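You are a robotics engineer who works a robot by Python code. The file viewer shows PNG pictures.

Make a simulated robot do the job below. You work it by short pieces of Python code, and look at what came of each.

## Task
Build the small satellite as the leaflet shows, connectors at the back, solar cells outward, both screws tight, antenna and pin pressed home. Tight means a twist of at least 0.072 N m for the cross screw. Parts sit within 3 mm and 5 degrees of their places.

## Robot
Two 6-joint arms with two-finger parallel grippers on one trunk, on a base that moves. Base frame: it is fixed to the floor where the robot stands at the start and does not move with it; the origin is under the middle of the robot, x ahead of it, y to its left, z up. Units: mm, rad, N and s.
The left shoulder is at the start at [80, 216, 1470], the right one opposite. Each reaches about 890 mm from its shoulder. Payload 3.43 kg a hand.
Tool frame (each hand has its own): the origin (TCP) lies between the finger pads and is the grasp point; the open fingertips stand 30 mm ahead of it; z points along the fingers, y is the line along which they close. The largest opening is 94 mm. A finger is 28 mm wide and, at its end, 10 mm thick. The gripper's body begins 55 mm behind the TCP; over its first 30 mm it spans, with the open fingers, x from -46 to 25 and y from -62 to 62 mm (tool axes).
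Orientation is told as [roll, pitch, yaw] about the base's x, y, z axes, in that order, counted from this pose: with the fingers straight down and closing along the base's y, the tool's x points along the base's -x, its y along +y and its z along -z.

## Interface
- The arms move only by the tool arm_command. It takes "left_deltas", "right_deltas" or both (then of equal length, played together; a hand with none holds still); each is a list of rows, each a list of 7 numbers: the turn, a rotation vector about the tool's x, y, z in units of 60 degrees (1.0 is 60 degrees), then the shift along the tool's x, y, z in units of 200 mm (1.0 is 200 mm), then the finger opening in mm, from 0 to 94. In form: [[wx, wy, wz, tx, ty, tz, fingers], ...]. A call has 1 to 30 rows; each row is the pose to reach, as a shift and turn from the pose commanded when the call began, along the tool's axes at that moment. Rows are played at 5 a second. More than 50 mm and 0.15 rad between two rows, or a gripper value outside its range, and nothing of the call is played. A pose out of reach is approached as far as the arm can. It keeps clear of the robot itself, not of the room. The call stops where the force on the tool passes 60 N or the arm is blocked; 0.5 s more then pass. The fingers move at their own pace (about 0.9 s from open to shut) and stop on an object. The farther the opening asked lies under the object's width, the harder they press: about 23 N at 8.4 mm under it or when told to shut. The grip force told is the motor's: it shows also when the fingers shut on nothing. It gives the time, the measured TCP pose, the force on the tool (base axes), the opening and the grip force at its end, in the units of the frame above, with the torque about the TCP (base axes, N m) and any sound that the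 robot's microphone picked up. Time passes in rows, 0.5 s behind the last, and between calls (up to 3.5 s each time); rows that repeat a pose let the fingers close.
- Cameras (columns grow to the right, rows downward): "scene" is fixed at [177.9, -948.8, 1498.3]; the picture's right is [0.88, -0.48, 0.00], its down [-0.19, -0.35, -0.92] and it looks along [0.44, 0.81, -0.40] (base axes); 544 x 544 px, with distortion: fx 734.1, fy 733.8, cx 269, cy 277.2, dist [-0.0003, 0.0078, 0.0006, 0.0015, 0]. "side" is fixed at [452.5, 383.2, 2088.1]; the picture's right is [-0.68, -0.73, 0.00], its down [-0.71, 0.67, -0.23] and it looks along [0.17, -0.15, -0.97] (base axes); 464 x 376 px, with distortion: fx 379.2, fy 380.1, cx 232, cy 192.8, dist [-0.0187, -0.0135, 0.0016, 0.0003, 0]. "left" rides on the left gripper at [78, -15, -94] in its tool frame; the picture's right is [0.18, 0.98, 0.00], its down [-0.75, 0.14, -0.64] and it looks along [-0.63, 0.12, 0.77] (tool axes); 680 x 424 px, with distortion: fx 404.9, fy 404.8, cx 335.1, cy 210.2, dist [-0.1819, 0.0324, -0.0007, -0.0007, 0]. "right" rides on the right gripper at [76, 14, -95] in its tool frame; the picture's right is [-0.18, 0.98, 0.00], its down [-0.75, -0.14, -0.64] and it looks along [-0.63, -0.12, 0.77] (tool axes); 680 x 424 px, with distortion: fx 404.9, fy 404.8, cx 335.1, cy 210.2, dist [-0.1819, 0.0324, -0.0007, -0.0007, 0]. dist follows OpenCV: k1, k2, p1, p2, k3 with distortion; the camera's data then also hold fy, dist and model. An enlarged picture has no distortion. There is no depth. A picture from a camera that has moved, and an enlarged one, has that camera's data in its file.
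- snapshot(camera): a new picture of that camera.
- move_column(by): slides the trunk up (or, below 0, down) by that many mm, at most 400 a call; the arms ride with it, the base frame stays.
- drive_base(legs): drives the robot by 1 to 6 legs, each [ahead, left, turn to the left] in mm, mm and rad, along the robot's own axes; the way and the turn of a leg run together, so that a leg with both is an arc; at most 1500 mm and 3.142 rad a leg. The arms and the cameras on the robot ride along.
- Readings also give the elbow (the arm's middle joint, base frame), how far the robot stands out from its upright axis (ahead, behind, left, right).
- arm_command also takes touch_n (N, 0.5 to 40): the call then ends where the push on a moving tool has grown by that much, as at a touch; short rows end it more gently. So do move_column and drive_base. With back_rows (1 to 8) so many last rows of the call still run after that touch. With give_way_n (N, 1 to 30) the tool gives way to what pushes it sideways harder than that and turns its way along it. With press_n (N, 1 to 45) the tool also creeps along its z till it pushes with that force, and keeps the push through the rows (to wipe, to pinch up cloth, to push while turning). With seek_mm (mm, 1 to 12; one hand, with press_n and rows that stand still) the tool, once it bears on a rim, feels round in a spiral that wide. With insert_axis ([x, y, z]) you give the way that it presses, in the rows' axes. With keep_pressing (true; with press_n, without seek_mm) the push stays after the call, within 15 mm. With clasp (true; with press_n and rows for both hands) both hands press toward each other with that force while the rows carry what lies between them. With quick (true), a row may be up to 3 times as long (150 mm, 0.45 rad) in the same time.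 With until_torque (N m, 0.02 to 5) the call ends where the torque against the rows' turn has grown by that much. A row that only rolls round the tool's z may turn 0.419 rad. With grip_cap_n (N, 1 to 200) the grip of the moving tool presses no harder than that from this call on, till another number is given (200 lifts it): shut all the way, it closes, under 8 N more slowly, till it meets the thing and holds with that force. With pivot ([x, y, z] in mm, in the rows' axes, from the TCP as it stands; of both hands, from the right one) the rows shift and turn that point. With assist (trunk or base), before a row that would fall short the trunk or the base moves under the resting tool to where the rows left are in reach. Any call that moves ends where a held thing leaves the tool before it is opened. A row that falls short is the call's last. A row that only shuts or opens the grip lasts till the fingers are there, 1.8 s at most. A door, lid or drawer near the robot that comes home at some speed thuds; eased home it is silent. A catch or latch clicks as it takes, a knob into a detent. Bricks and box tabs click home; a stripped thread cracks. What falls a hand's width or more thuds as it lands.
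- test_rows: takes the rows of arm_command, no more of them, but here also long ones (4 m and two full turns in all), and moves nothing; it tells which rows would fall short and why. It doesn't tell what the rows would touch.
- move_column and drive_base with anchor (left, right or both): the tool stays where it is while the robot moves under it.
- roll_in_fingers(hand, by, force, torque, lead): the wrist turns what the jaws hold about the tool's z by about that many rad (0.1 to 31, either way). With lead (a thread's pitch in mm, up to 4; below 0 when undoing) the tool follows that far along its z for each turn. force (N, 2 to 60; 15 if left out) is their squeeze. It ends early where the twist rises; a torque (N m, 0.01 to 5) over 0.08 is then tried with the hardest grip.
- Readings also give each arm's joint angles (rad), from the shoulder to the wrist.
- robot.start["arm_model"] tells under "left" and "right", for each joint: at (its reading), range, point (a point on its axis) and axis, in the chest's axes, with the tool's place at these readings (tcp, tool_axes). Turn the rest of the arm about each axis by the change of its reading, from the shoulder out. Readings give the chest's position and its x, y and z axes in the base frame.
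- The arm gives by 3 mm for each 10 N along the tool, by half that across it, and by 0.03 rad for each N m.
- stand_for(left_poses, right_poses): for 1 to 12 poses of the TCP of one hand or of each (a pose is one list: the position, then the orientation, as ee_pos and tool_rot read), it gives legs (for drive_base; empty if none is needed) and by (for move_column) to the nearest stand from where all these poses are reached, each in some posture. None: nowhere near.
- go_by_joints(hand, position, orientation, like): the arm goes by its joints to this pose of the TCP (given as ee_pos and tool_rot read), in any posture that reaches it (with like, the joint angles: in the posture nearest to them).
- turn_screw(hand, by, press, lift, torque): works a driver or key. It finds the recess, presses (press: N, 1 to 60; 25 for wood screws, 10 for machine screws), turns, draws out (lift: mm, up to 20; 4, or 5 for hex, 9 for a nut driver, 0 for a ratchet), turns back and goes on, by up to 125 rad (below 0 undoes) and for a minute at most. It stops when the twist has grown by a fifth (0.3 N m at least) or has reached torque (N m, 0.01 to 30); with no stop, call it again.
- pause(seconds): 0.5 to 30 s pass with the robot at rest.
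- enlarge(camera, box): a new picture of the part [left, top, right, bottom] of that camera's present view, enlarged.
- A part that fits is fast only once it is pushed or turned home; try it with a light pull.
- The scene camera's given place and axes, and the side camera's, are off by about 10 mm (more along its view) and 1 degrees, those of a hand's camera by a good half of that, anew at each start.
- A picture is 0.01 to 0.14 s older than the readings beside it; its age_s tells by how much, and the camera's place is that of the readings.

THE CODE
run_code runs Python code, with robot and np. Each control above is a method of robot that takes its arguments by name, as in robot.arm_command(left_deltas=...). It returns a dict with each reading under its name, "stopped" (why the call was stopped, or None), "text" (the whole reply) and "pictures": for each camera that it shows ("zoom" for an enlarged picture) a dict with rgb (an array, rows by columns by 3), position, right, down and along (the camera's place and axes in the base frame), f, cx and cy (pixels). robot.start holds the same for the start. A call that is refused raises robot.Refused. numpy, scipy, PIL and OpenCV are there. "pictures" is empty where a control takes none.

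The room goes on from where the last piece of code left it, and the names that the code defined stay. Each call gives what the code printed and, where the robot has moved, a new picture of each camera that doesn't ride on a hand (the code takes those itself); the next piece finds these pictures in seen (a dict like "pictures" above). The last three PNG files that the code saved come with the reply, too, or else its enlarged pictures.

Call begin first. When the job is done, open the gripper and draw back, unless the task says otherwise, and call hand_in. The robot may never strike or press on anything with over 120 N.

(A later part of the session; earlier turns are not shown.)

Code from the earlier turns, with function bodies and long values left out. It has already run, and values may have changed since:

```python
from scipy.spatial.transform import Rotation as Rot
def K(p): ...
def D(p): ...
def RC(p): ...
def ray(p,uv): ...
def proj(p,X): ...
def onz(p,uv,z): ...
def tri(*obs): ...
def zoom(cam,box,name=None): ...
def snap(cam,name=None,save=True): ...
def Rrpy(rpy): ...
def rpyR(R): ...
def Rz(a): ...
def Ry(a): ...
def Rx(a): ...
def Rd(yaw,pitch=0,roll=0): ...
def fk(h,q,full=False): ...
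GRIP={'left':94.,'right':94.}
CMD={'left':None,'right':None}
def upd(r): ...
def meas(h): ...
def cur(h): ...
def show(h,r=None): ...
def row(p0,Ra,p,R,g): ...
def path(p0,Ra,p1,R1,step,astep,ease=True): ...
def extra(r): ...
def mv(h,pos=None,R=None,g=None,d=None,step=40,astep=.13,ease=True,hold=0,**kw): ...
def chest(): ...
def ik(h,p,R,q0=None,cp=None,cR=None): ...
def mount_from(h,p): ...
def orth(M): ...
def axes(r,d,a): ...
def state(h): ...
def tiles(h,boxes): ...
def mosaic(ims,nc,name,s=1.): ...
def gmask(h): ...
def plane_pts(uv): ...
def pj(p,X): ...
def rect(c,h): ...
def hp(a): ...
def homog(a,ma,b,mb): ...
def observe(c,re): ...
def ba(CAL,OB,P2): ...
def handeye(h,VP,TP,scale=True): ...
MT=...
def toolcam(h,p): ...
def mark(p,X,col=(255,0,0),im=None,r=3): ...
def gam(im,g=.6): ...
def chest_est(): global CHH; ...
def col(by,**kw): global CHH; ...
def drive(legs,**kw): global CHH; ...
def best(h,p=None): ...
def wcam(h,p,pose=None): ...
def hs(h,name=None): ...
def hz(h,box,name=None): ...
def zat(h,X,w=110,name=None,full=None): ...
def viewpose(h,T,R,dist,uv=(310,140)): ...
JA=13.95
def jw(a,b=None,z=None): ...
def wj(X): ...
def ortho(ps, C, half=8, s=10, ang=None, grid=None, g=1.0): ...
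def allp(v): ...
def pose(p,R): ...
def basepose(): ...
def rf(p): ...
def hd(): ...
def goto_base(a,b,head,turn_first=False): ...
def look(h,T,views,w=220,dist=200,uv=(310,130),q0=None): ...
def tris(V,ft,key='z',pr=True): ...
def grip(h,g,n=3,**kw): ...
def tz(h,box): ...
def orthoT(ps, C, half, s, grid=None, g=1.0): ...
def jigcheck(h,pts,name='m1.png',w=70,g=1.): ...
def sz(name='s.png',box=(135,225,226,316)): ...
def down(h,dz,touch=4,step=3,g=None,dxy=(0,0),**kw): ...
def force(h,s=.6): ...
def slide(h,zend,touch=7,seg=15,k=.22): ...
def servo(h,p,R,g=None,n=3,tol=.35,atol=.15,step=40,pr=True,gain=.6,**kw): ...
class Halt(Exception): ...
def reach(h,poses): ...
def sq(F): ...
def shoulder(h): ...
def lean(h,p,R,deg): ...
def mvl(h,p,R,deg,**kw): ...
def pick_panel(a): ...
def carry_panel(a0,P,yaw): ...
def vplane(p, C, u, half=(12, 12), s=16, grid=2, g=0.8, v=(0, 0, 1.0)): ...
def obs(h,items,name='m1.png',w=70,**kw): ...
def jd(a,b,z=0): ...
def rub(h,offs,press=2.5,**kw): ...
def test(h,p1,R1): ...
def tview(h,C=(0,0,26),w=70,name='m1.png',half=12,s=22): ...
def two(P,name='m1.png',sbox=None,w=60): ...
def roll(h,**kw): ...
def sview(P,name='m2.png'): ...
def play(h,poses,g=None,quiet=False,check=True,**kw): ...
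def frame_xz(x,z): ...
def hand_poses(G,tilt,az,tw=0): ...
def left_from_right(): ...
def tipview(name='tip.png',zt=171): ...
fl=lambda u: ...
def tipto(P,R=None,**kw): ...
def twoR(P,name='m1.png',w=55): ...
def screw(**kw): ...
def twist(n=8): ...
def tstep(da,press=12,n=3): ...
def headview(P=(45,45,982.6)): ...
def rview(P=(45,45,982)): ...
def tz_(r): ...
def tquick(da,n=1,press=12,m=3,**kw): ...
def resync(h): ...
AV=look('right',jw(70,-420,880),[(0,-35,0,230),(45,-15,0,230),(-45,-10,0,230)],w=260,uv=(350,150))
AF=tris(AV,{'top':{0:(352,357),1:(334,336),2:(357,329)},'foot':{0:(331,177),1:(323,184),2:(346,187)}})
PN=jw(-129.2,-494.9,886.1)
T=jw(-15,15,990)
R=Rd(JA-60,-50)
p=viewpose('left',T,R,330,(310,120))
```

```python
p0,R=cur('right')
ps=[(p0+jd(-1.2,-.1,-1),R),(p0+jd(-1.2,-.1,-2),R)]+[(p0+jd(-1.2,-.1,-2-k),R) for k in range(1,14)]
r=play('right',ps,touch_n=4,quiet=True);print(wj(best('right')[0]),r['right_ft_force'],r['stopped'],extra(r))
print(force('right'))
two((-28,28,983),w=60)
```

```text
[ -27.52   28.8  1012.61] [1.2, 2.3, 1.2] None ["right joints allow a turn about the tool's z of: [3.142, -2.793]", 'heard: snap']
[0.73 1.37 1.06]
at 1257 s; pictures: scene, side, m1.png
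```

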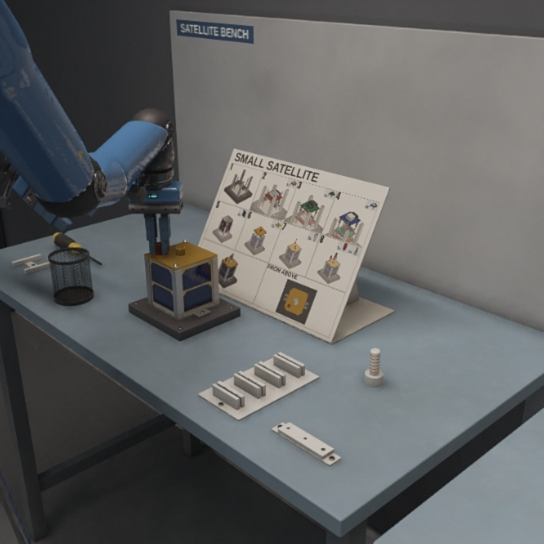

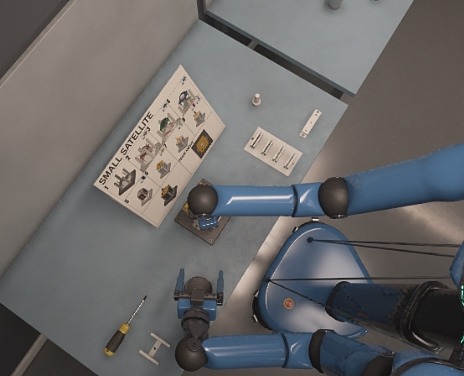

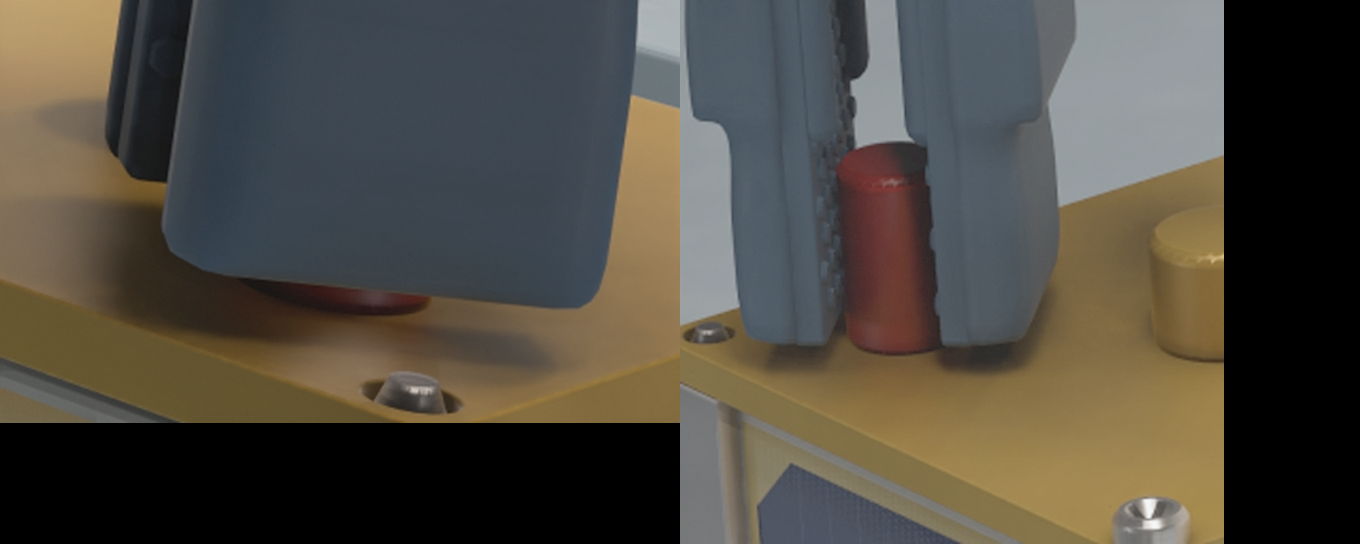

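```python
r=rub('right',[(0,0)]*12,press=12)
CMD['right']=None
def raw(h,dz,n,**kw):
    r=upd(robot.arm_command(**{h+'_deltas':[[0,0,0,0,0,dz*(k+1)/n/200,GRIP[h]] for k in range(n)]},**kw));CMD[h]=None
    F=force(h);print('raw',dz,wj(best(h)[0]),'F',F,(r['stopped'] or '')[:60],[e for e in extra(r) if 'joints allow' not in e and 'stopped in' not in e]);return F
F=force('right')
F=raw('right',-F[2]*.3,4)
for i in range(4):
    if F[2]<-1.8: break
    F=raw('right',-.5,1)
two((-28,28,983),w=60)
r=rub('right',[(0,0)]*12,press=10)
grip('right',24,n=3)
raw('right',-40,8)
two((-28,28,988),w=80,name='m2.png')
```

```text
rub-> [ -27.3    28.24 1012.29] F [0.0, 0.1, 11.0] T [-0.08, 0.08, 0.02] None []
raw -3.201 [ -27.47   28.81 1012.58] F [0.88 0.7  8.52]  []
raw -0.5 [ -27.49   28.82 1012.49] F [-0.2  -0.83  7.19]  []
raw -0.5 [ -27.74   28.71 1012.66] F [0.73 1.28 4.88]  []
raw -0.5 [ -28.08   28.55 1012.39] F [2.4  1.33 2.71]  []
raw -0.5 [ -28.05   28.54 1012.39] F [2.25 1.37 3.  ]  []
rub-> [ -27.58   28.59 1012.29] F [2.3, 0.0, 10.7] T [-0.1, 0.01, 0.04] None []
grip 23.6 0.1 F [0.5, -0.3, -0.4] T [0.01, 0.03, -0.02] None []
raw -40 [ -29.16   28.57 1047.34] F [0.04 0.31 0.  ]  []
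at 1273 s; pictures: scene, side, m1.png, m2.png
```

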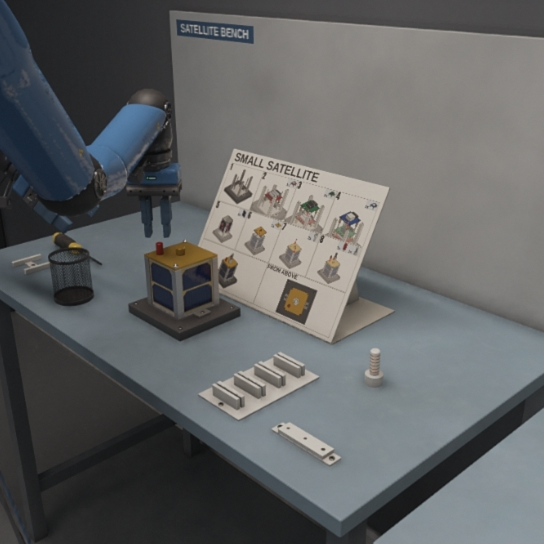

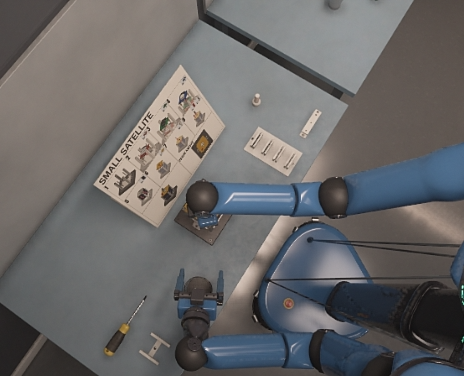

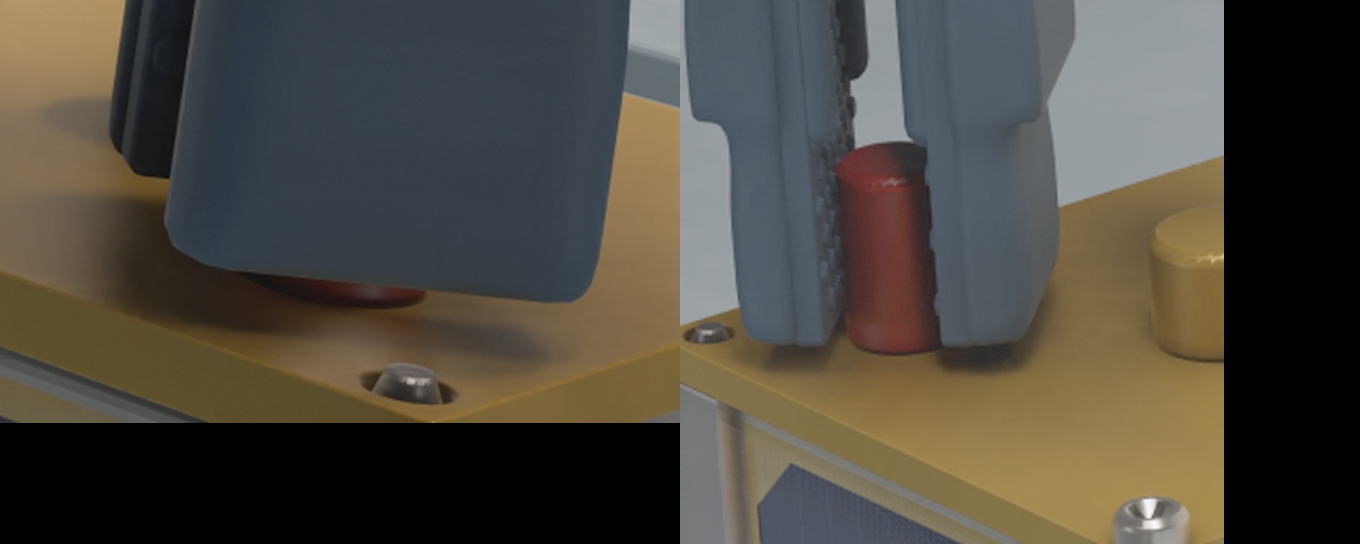

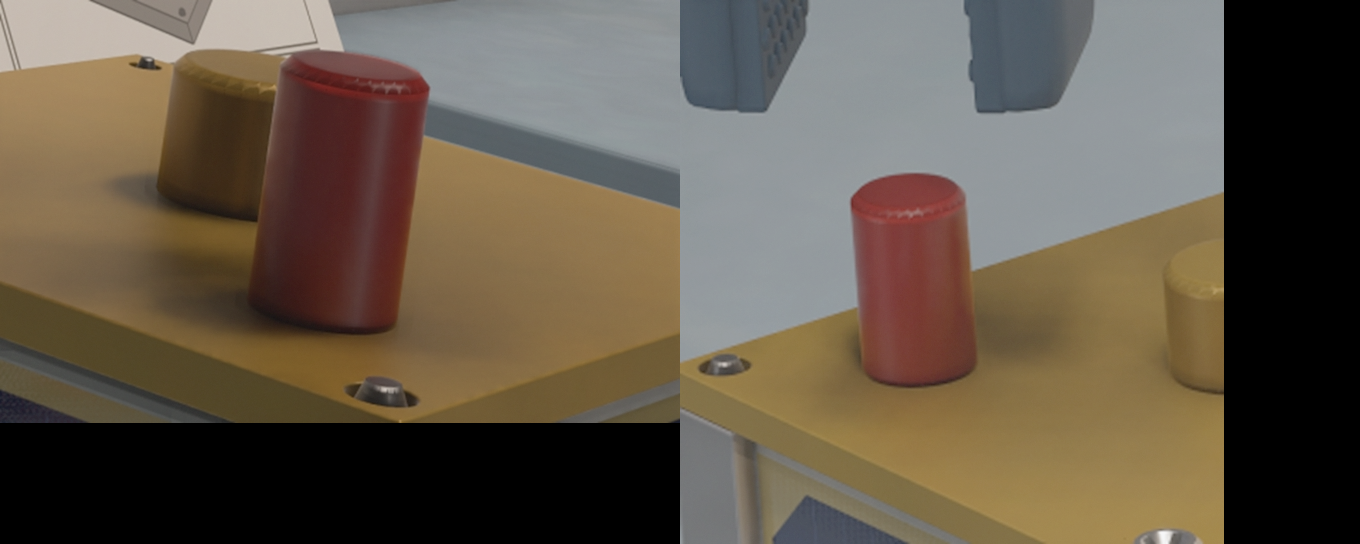

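```python
mv('right',d=(0,0,15),quiet=True)
mvl('right',jw(0,-200,1065),Rd(JA+20),8,quiet=True,g=34)
AN=jw(73.35,-420.5,911.2)
mv('right',AN+[0,0,110],Rd(JA),quiet=True)
col(-50)
mv('right',AN+[0,0,42],Rd(JA),quiet=True)
servo('right',AN+[0,0,-8],Rd(JA),step=8,touch_n=3)
def tview2(h,C,w=150,name='m2.png'): return tview(h,C,w=w,name=name,half=16,s=16)
b0=tview2('right',(0,0,-8),w=170)
```

```text
chest [141.6, 79.6, 1448.9] None []
servo 3 jig [  73.31 -420.78  903.82] err [ 0.04  0.28 -0.62] rot err [ 0.1  -0.05 -0.05] F [-0.8, -0.5, 0.7]
at 1285 s; pictures: scene, side, m2.png
```

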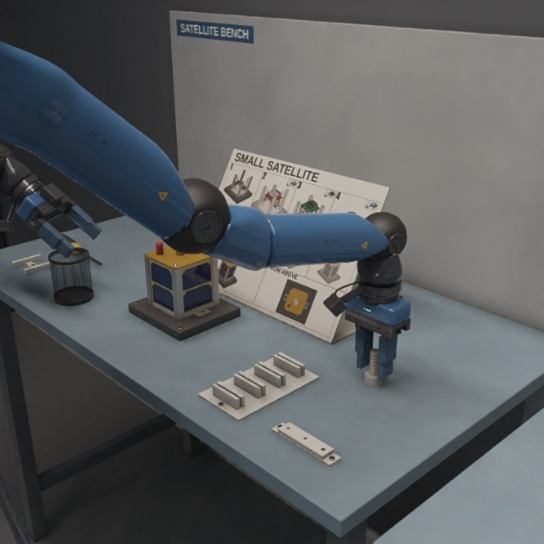

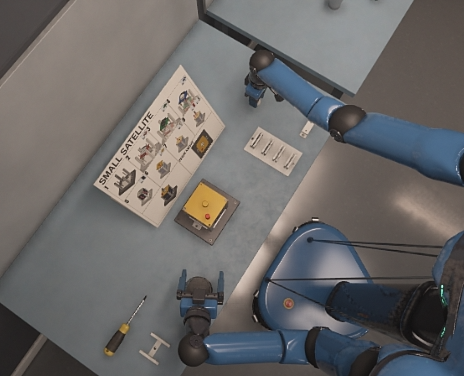

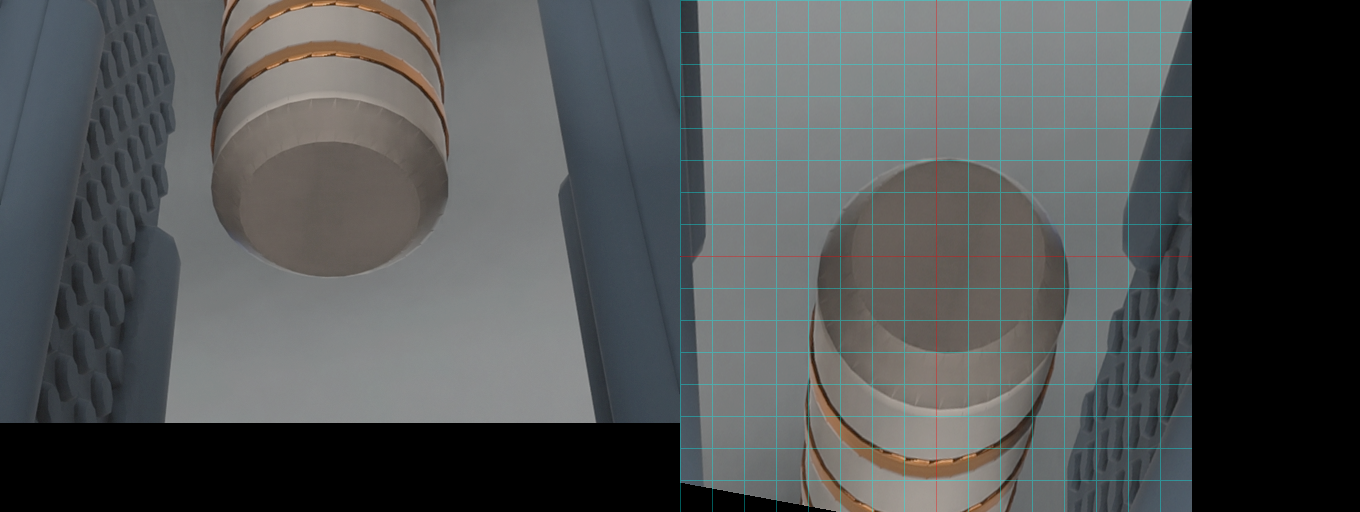

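```python
import inspect
show('right'); show('left')
```

```text
right pos [838.4, -114.2, 903.9] rpy° [ 0.    0.11 13.98] F [-0.8, -0.5, 0.7] T [0.01, 0.02, 0.01] w 33.7 g 0.1 q [0.246, 0.693, 0.0, 0.724, -0.003, -1.417, -0.251] | stop: None
left pos [504.6, 432.5, 1000.6] rpy° [ -0.34 -50.02 -46.01] F [0.9, -0.1, 0.0] T [0.0, 0.04, -0.01] w 93.9 g 0.0 q [0.567, -0.066, 0.0, 1.904, 0.897, -1.772, -1.389] | stop: None
at 1285 s; pictures: none, as the robot has not moved
```

```python
r=grip('right',0,n=5)
print(wj(best('right')[0]))
r=mv('right',d=(0,0,15),step=5); 
r=mv('right',d=(0,0,50),step=15)
print(force('right'))
f=hs('right'); 
from PIL import Image
Image.fromarray(f['rgb']).save('r1.png')
```

```text
grip 15.0 22.7 F [-0.4, 0.7, -0.8] T [0.0, -0.02, 0.0] None []
[  73.08 -419.94  903.86]
right pos [839.2, -114.5, 919.3] rpy° [ 0.11  0.   13.98] F [-0.8, 0.2, 0.3] T [0.03, 0.02, 0.0] w 15.0 g 23.2 q [0.248, 0.674, 0.0, 0.805, 0.002, -1.478, -0.253] | stop: None
["right joints allow a turn about the tool's z of: [3.142, -2.618]"]
right pos [839.9, -113.7, 966.6] rpy° [ 0.11  0.   13.98] F [-0.1, -0.6, 0.5] T [0.02, 0.02, 0.03] w 15.0 g 22.2 q [0.246, 0.649, 0.0, 1.004, 0.002, -1.653, -0.251] | stop: None
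["right joints allow a turn about the tool's z of: [3.142, -2.618]"]
[-0.05  0.12 -0.06]
at 1290 s; pictures: scene, side, r1.png
```

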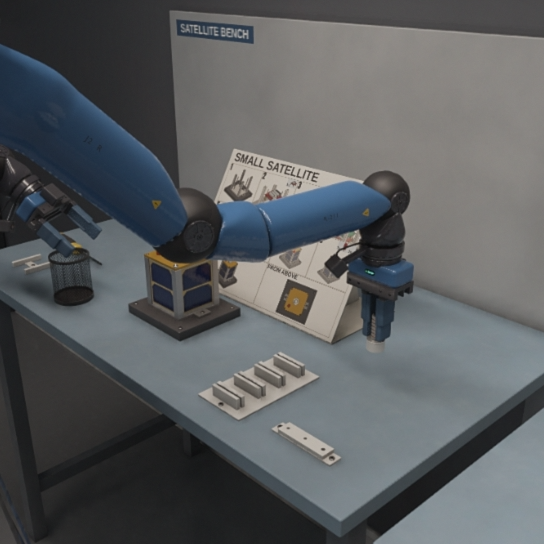

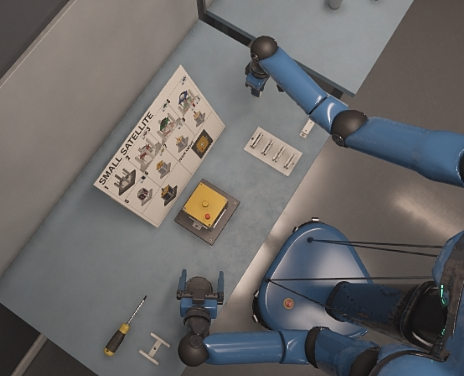

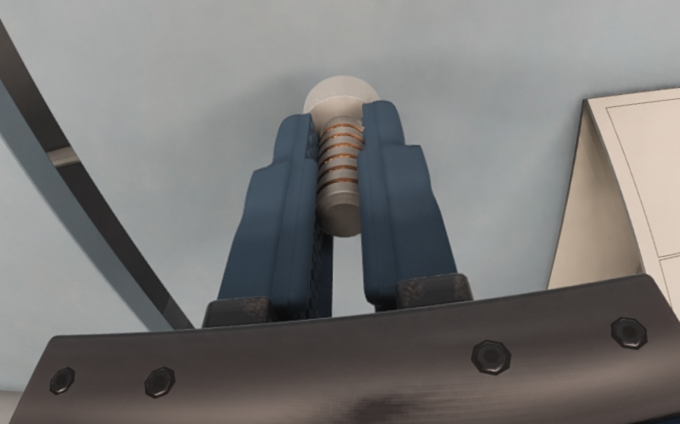

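```python
r=col(50); show('right'); show('left')
print(wj(best('right')[0]), wj(best('left')[0]))
for P in [(40,-320,1060),(0,-200,1080),(0,-80,1080),(0,0,1080),(0,0,1032)]:
    p0,R0=cur('right')
    for yaw in (0,):
        R=Rd(JA+yaw)
        ps=[(jw(P),R)]
        rv=Rot.from_matrix(R0.T@R).as_rotvec()/np.radians(60); t=R0.T@(jw(P)-p0)/200
        print(P,yaw,robot.test_rows(right_deltas=[[*rv,*t,0]])['text'][:300])
```

```text
chest [143.7, 80.7, 1499.8] None []
right pos [840.3, -113.9, 1016.2] rpy° [ 0.11  0.11 13.98] F [-0.7, 0.4, 0.0] T [0.02, 0.02, -0.02] w 15.0 g 23.7 q [0.246, 0.649, 0.0, 1.004, 0.002, -1.651, -0.251] | stop: None
left pos [506.5, 432.4, 1050.6] rpy° [ -0.34 -50.02 -46.01] F [0.6, -0.4, 0.2] T [-0.03, 0.0, -0.05] w 93.9 g 0.0 q [0.565, -0.066, 0.0, 1.902, 0.895, -1.77, -1.389] | stop: None
[  75.45 -420.07 1016.9 ] [-116.77  190.56 1051.  ]
(40, -320, 1060) 0 every row is in reach
(0, -200, 1080) 0 every row is in reach
(0, -80, 1080) 0 every row is in reach
(0, 0, 1080) 0 every row is in reach
(0, 0, 1032) 0 every row is in reach
at 1291 s; pictures: scene, side
```

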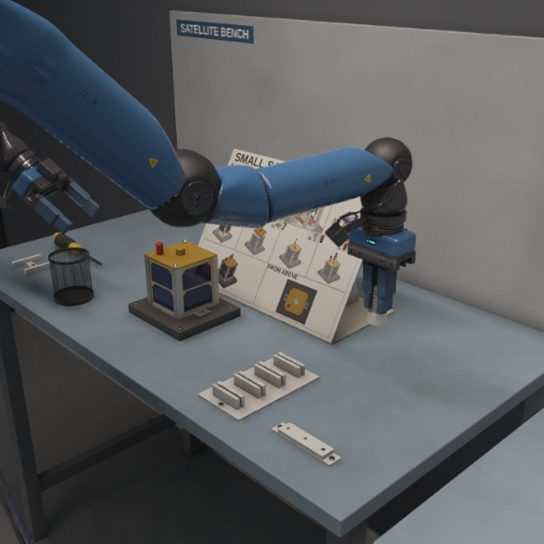

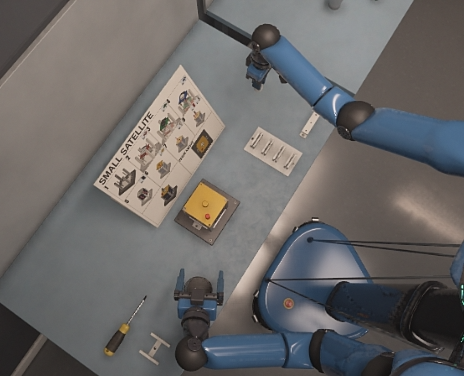

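```python
R=Rd(JA)
mv('right',jw((10,-400,1060)),R,step=25,quiet=True)
mv('right',jw((0,-200,1080)),R,step=30,quiet=True)
mv('right',jw((0,0,1080)),R,step=25,quiet=True)
servo('right',jw((0,0,1054)),R,step=10)
two((0,0,992),w=80)
```

```text
servo 3 jig [   0.21   -0.93 1054.42] err [-0.21  0.93 -0.42] rot err [ 0.12 -0.04 -0.24] F [-0.1, -0.9, -0.5]
at 1300 s; pictures: scene, side, m1.png
```

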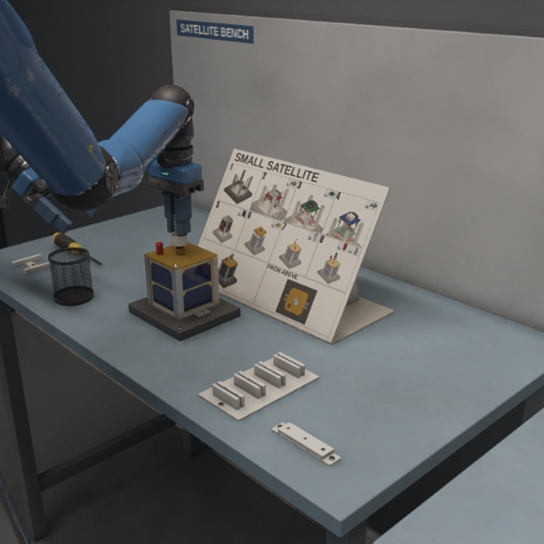

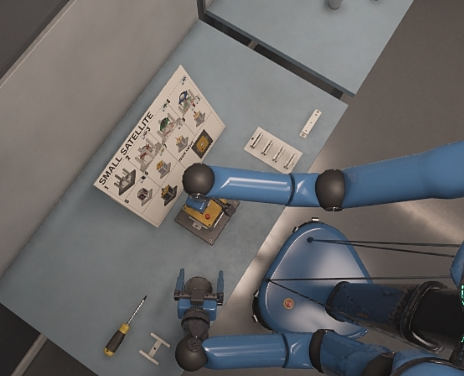

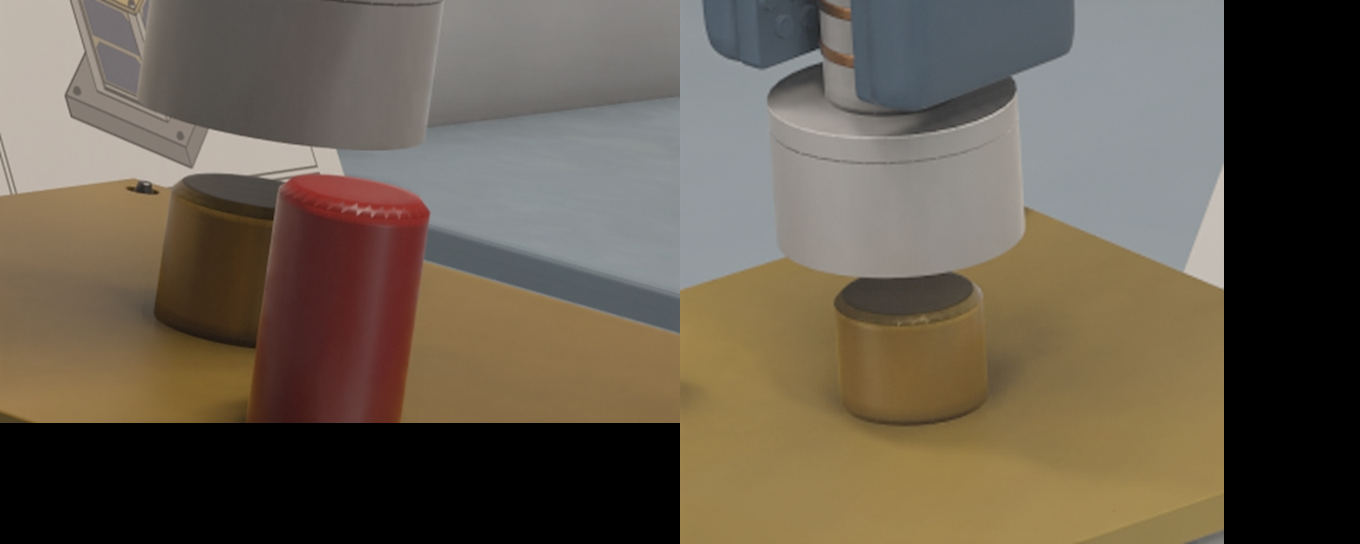

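```python
servo('right',jw((1.8,-0.2,1048.5)),R,step=5)
two((0,0,992),w=80)
```

```text
servo 3 jig [   1.74    0.54 1048.82] err [ 0.06 -0.74 -0.32] rot err [-0.33  0.21 -0.21] F [0.2, 0.0, -0.1]
at 1302 s; pictures: scene, side, m1.png
```

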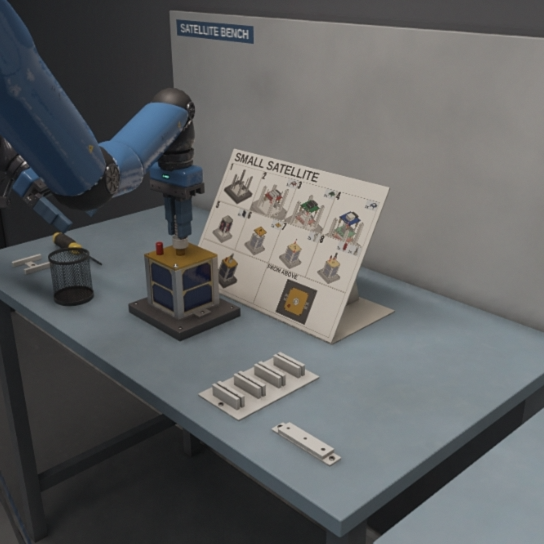

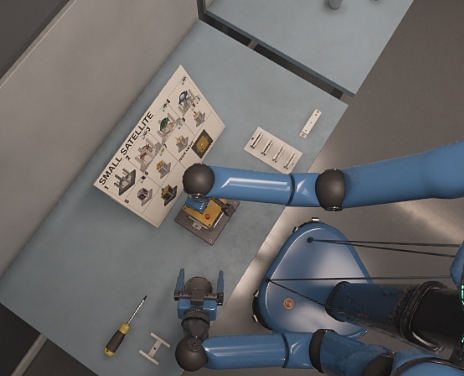

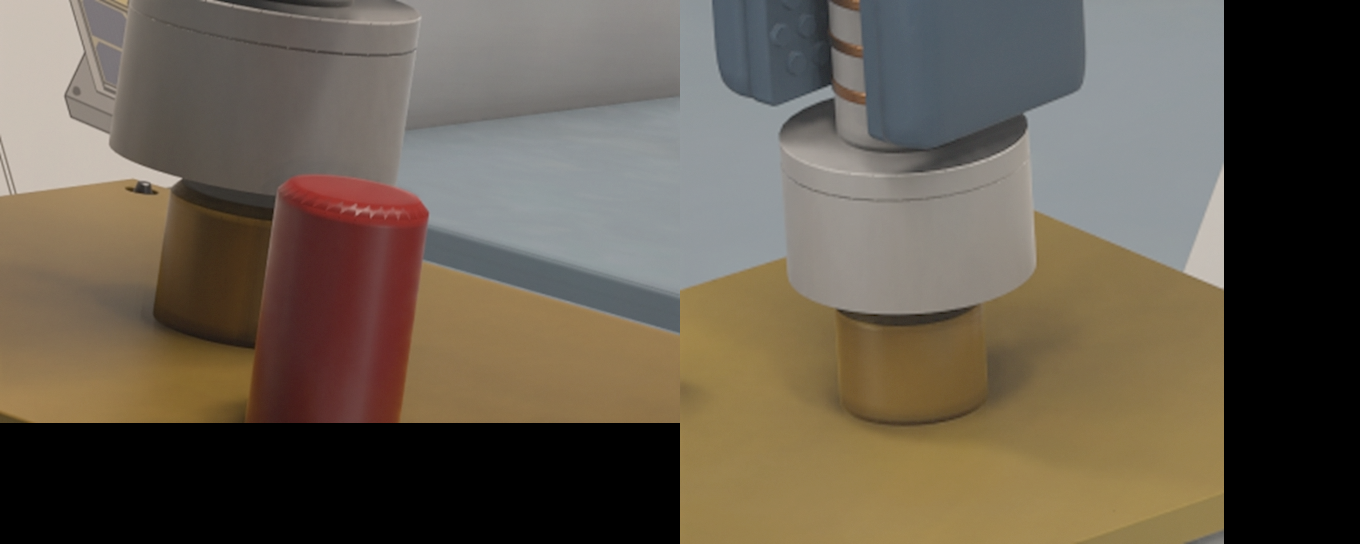

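```python
r=down('right',18,touch=4,step=1.5,dxy=tuple(jd(-0.6,-0.3,0)[:2]))
print(force('right'))
two((0,0,992),w=80)
```

```text
down-> [   0.64   -0.28 1031.42] F [-0.9, 0.5, 1.7] T [-0.05, 0.09, 0.01] |  ['heard: snap']
[-1.17 -0.51  1.75]
at 1305 s; pictures: scene, side, m1.png
```

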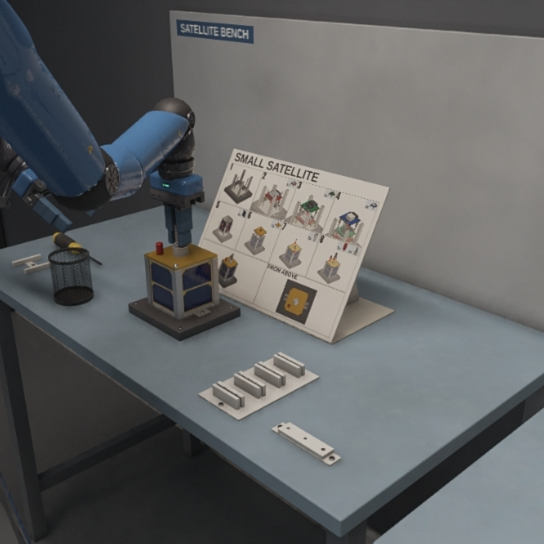

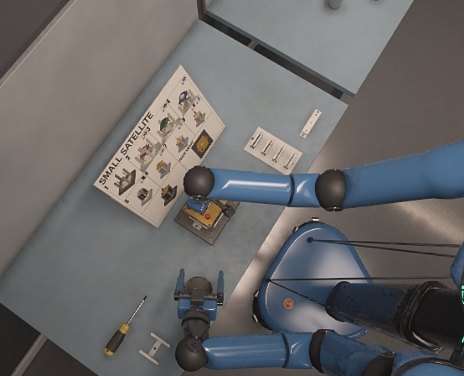

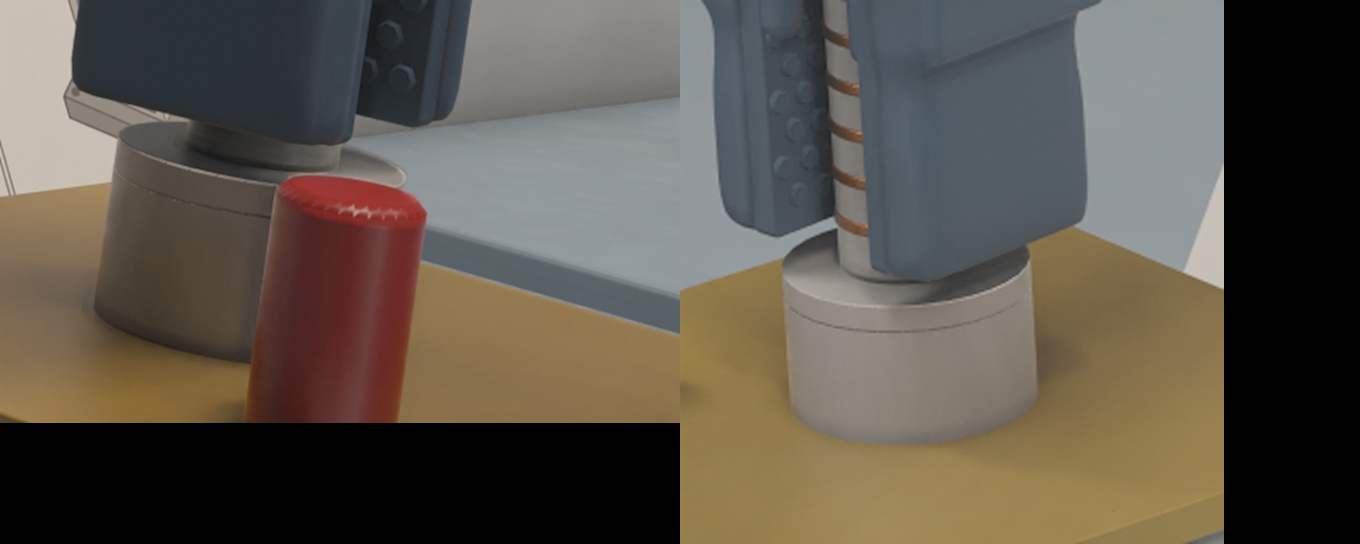

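```python
r=rub('right',[(0,0)]*10,press=15)
print(r['text'][:900])
CMD['right']=None
print(force('right'))
```

```text
rub-> [   1.7    -0.17 1031.64] F [-1.9, -0.9, 14.0] T [-0.14, 0.19, -0.02] None []
t: 1307.6
left_ee_pos: [505.6, 431.9, 1052.6]
left_tool_rot: [0.001, -0.875, -0.803]
left_ft_force: [-0.1, 0.1, -0.2]
left_mean force: [-0.18, -0.06, -0.14]
left_wrist_torque: [0.0, -0.01, 0.03]
left_grip_width: 93.9
left_grasp_force: 0.1
left_joint angles: [0.565, -0.066, 0.0, 1.902, 0.897, -1.77, -1.389]
left_elbow: [175.9, 319.2, 1133.3]
right_ee_pos: [665.8, 275.6, 1031.2]
right_tool_rot: [0.004, -0.004, 0.37]
right_ft_force: [-1.9, -0.9, 14.0]
right_mean force: [-2.45, -0.71, 13.53]
right_wrist_torque: [-0.14, 0.19, -0.02]
right_grip_width: 15.0
right_grasp_force: 23.2
right_joint angles: [-0.532, 0.597, 0.0, 1.138, 0.002, -1.731, 0.403]
right_elbow: [440.7, 54.4, 1220.4]
right joints allow a turn about the tool's z of: [2.443, -3.316]
trunk travel left (down, up): [-831.0, 9.0]
robot x, y, heading: [144.6, 83.9, 0.236]
stands out: [607.0, 380.0, 456.0, 378.0]
chest position: [138.9
[-2.69 -1.07 14.24]
at 1308 s; pictures: scene, side
```

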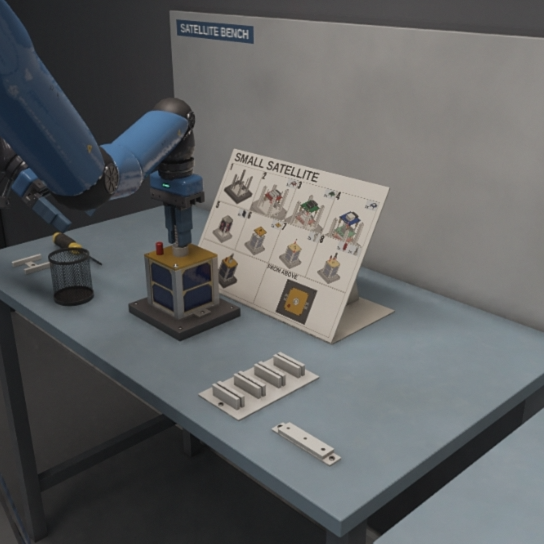

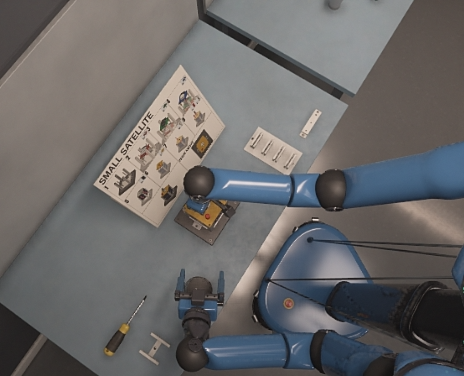

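```python
F=raw('right',-2.5,3)
for i in range(8):
    if F[2]<-1.5 or wj(best('right')[0])[2]>1033.5: break
    F=raw('right',-0.8,2)
two((0,0,992),w=80)
```

```text
raw -2.5 [   1.17   -0.4  1031.41] F [-2.6  -0.57 11.48]  []
raw -0.8 [   1.17   -0.4  1031.43] F [-2.68 -0.37  9.64]  []
raw -0.8 [   0.78   -0.55 1031.11] F [-2.78 -0.3   8.21]  []
raw -0.8 [   0.2    -0.14 1031.52] F [-0.51 -0.11  4.29]  []
raw -0.8 [   0.33   -0.   1031.52] F [-0.66 -0.32  4.4 ]  []
raw -0.8 [   0.26   -0.03 1031.74] F [-0.71 -0.34  3.08]  []
raw -0.8 [   0.1    -0.36 1031.39] F [-0.71  0.39  0.68]  []
raw -0.8 [  -0.09   -0.27 1031.38] F [-2.24  0.86 -1.54]  []
at 1317 s; pictures: scene, side, m1.png
```

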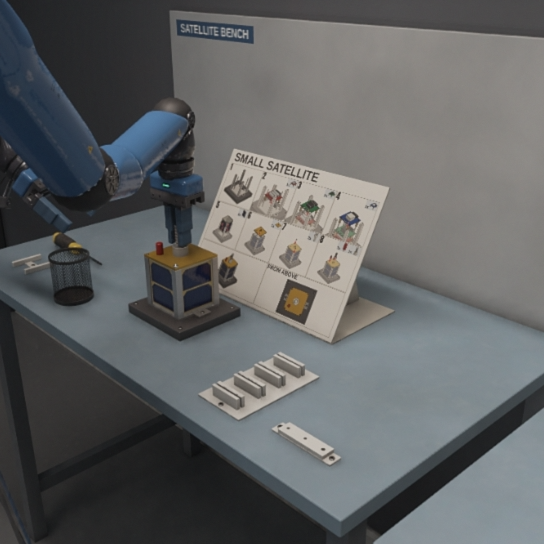

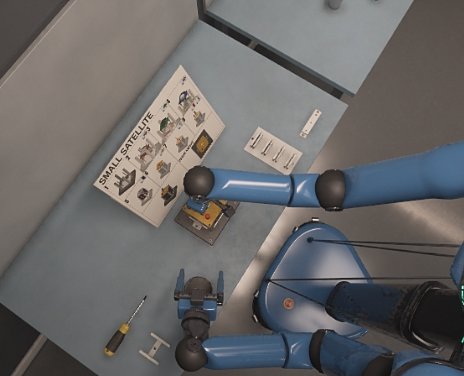

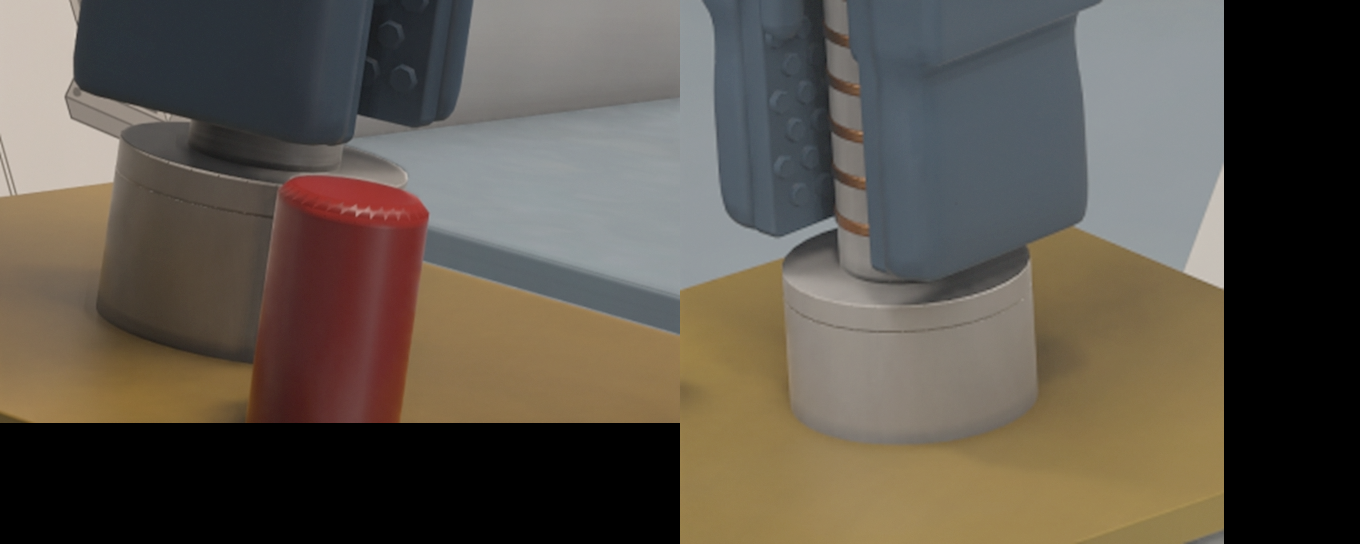

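```python
F=raw('right',-0.7,2)
F=raw('right',4.0,4)
F=raw('right',-2.5,3)
print(wj(cur('right')[0]))
r=grip('right',36,n=5)
print(force('right'))
r=mv('right',d=(0,0,60),step=10,touch_n=6)
print(wj(best('right')[0]))
two((0,0,1000),w=120)
z=zoom('scene',[205,140,395,345]); Image.fromarray(z['rgb']).save('leaf.png')
```

```text
raw -0.7 [   0.     -0.18 1031.67] F [-2.62  1.33 -3.86]  []
raw 4.0 [   0.64   -0.46 1031.4 ] F [-3.23 -0.15  6.25]  []
raw -2.5 [   0.36   -0.6  1031.54] F [-2.94  0.3   2.09]  []
[  -0.12   -0.18 1031.2 ]
grip 35.9 0.1 F [-0.1, -0.2, -0.1] T [0.01, 0.0, 0.01] None []
[-0.14 -0.29 -0.28]
right pos [666.9, 275.7, 1091.4] rpy° [ 0.23 -0.11 21.03] F [-0.1, -0.2, 0.4] T [0.0, 0.0, -0.02] w 35.9 g 0.0 q [-0.532, 0.616, 0.0, 1.297, 0.002, -1.908, 0.403] | stop: None
["right joints allow a turn about the tool's z of: [2.443, -3.316]"]
[   0.48   -0.77 1091.66]
at 1327 s; pictures: scene, side, m1.png, leaf.png
```

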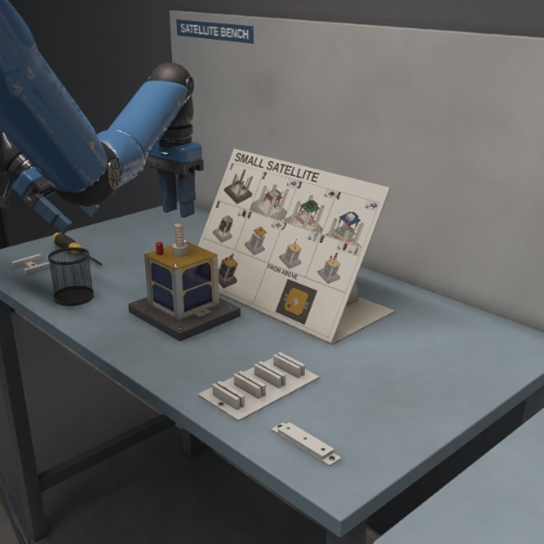

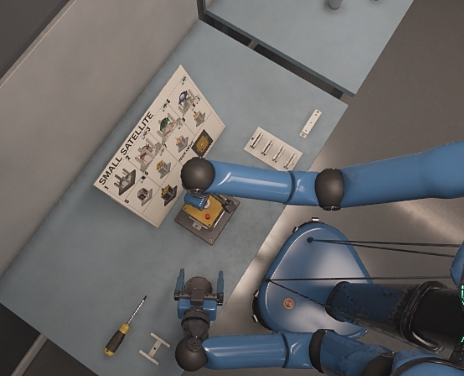

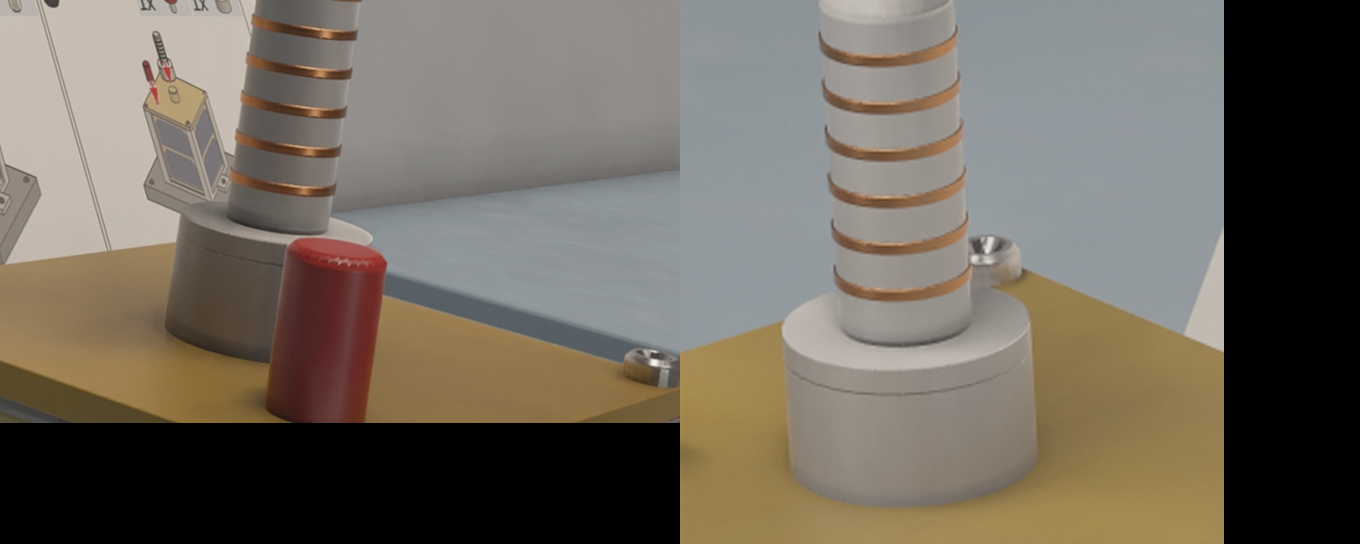

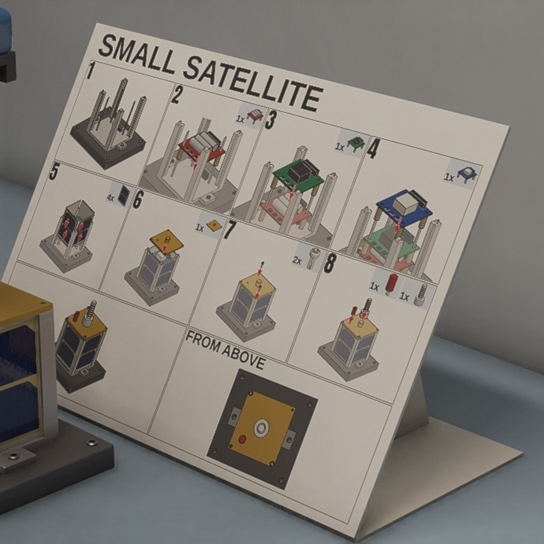

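```python
print(JA, np.degrees(Rot.from_matrix(R@Rd(JA).T).as_rotvec()), np.degrees(Rot.from_matrix(cur('right')[1]@Rd(JA).T).as_rotvec()))
sz()
```

```text
13.95 [0. 0. 0.] [ 0.25 -0.04  7.08]
at 1327 s; pictures: s.png
```

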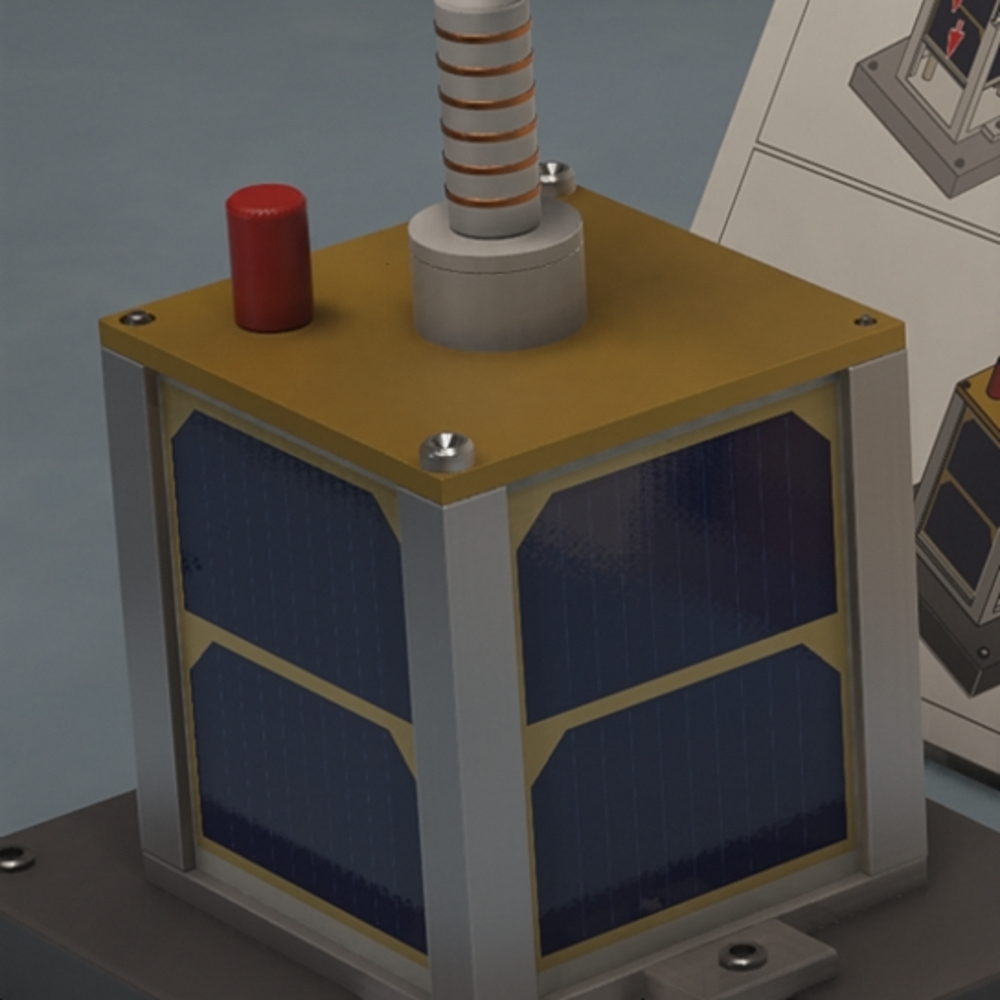

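```python
Rp=Rd(JA-45)
mv('right',jw((0,0,1100)),Rp,g=30,step=10,quiet=True)
servo('right',jw((-28,28,1100)),Rp,step=10)
r=down('right',62,touch=4,step=5)
servo('right',jw((-27.6,28,1036)),Rp,step=5)
two((-28,28,1000),w=110)
f=hs('right'); Image.fromarray(f['rgb']).save('r1.png')
```

```text
Traceback (most recent call last):
  File "code39", line 9, in servo
    r=mv(h,pc+k*e,Rot.from_rotvec(ka*er).as_matrix()@Rc,g=g,quiet=True,step=step,hold=1,**kw)
  File "code9", line 48, in mv
    return play(h,ps,g,**kw)
  File "code94", line 10, in play
    return _play3(h,poses,g,quiet,False,**kw)
  File "code42", line 5, in play
    if not r['stopped'] and not any(k in kw for k in('press_n','give_way_n')) and np.linalg.norm(meas(h)[0]-poses[-1][0])>8: raise Halt('short: '+str(extra(r)))
                                                                                                                             ^^^^^^^^^^^^^^^^^^^^^^^^^^^^^^^^^^^
Halt: short: ["right joints allow a turn about the tool's z of: [1.745, -4.189]"]
at 1331 s; pictures: scene, side
```

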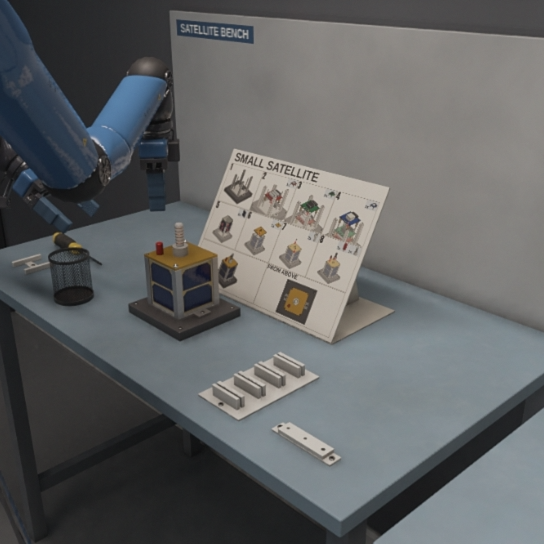

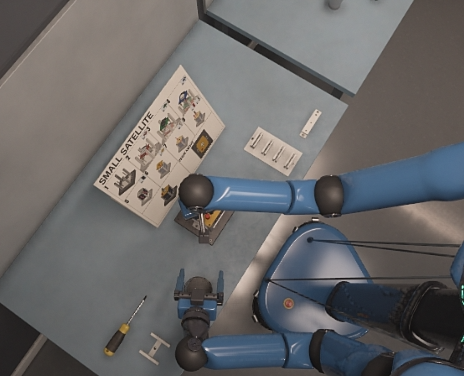

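```python
print(force('right')); show('right'); print(wj(best('right')[0]), wj(meas('right')[0]), wj(cur('right')[0]))
print(np.degrees(Rot.from_matrix(cur('right')[1]@Rp.T).as_rotvec()), np.degrees(Rot.from_matrix(meas('right')[1]@Rp.T).as_rotvec()))
```

```text
[ 0.11 -0.09 -0.08]
right pos [637.6, 303.7, 1100.4] rpy° [  0.     0.17 -23.89] F [-0.7, 0.4, 0.0] T [0.0, -0.02, -0.02] w 30.6 g 0.1 q [-0.604, 0.628, 0.0, 1.304, 0.003, -1.932, 1.262] | stop: None
[ -20.71   33.45 1100.55] [ -20.81   33.92 1100.4 ] [ -20.81   33.92 1100.4 ]
[0.08 0.15 7.16] [0.08 0.15 7.16]
at 1332 s; pictures: scene, side
```

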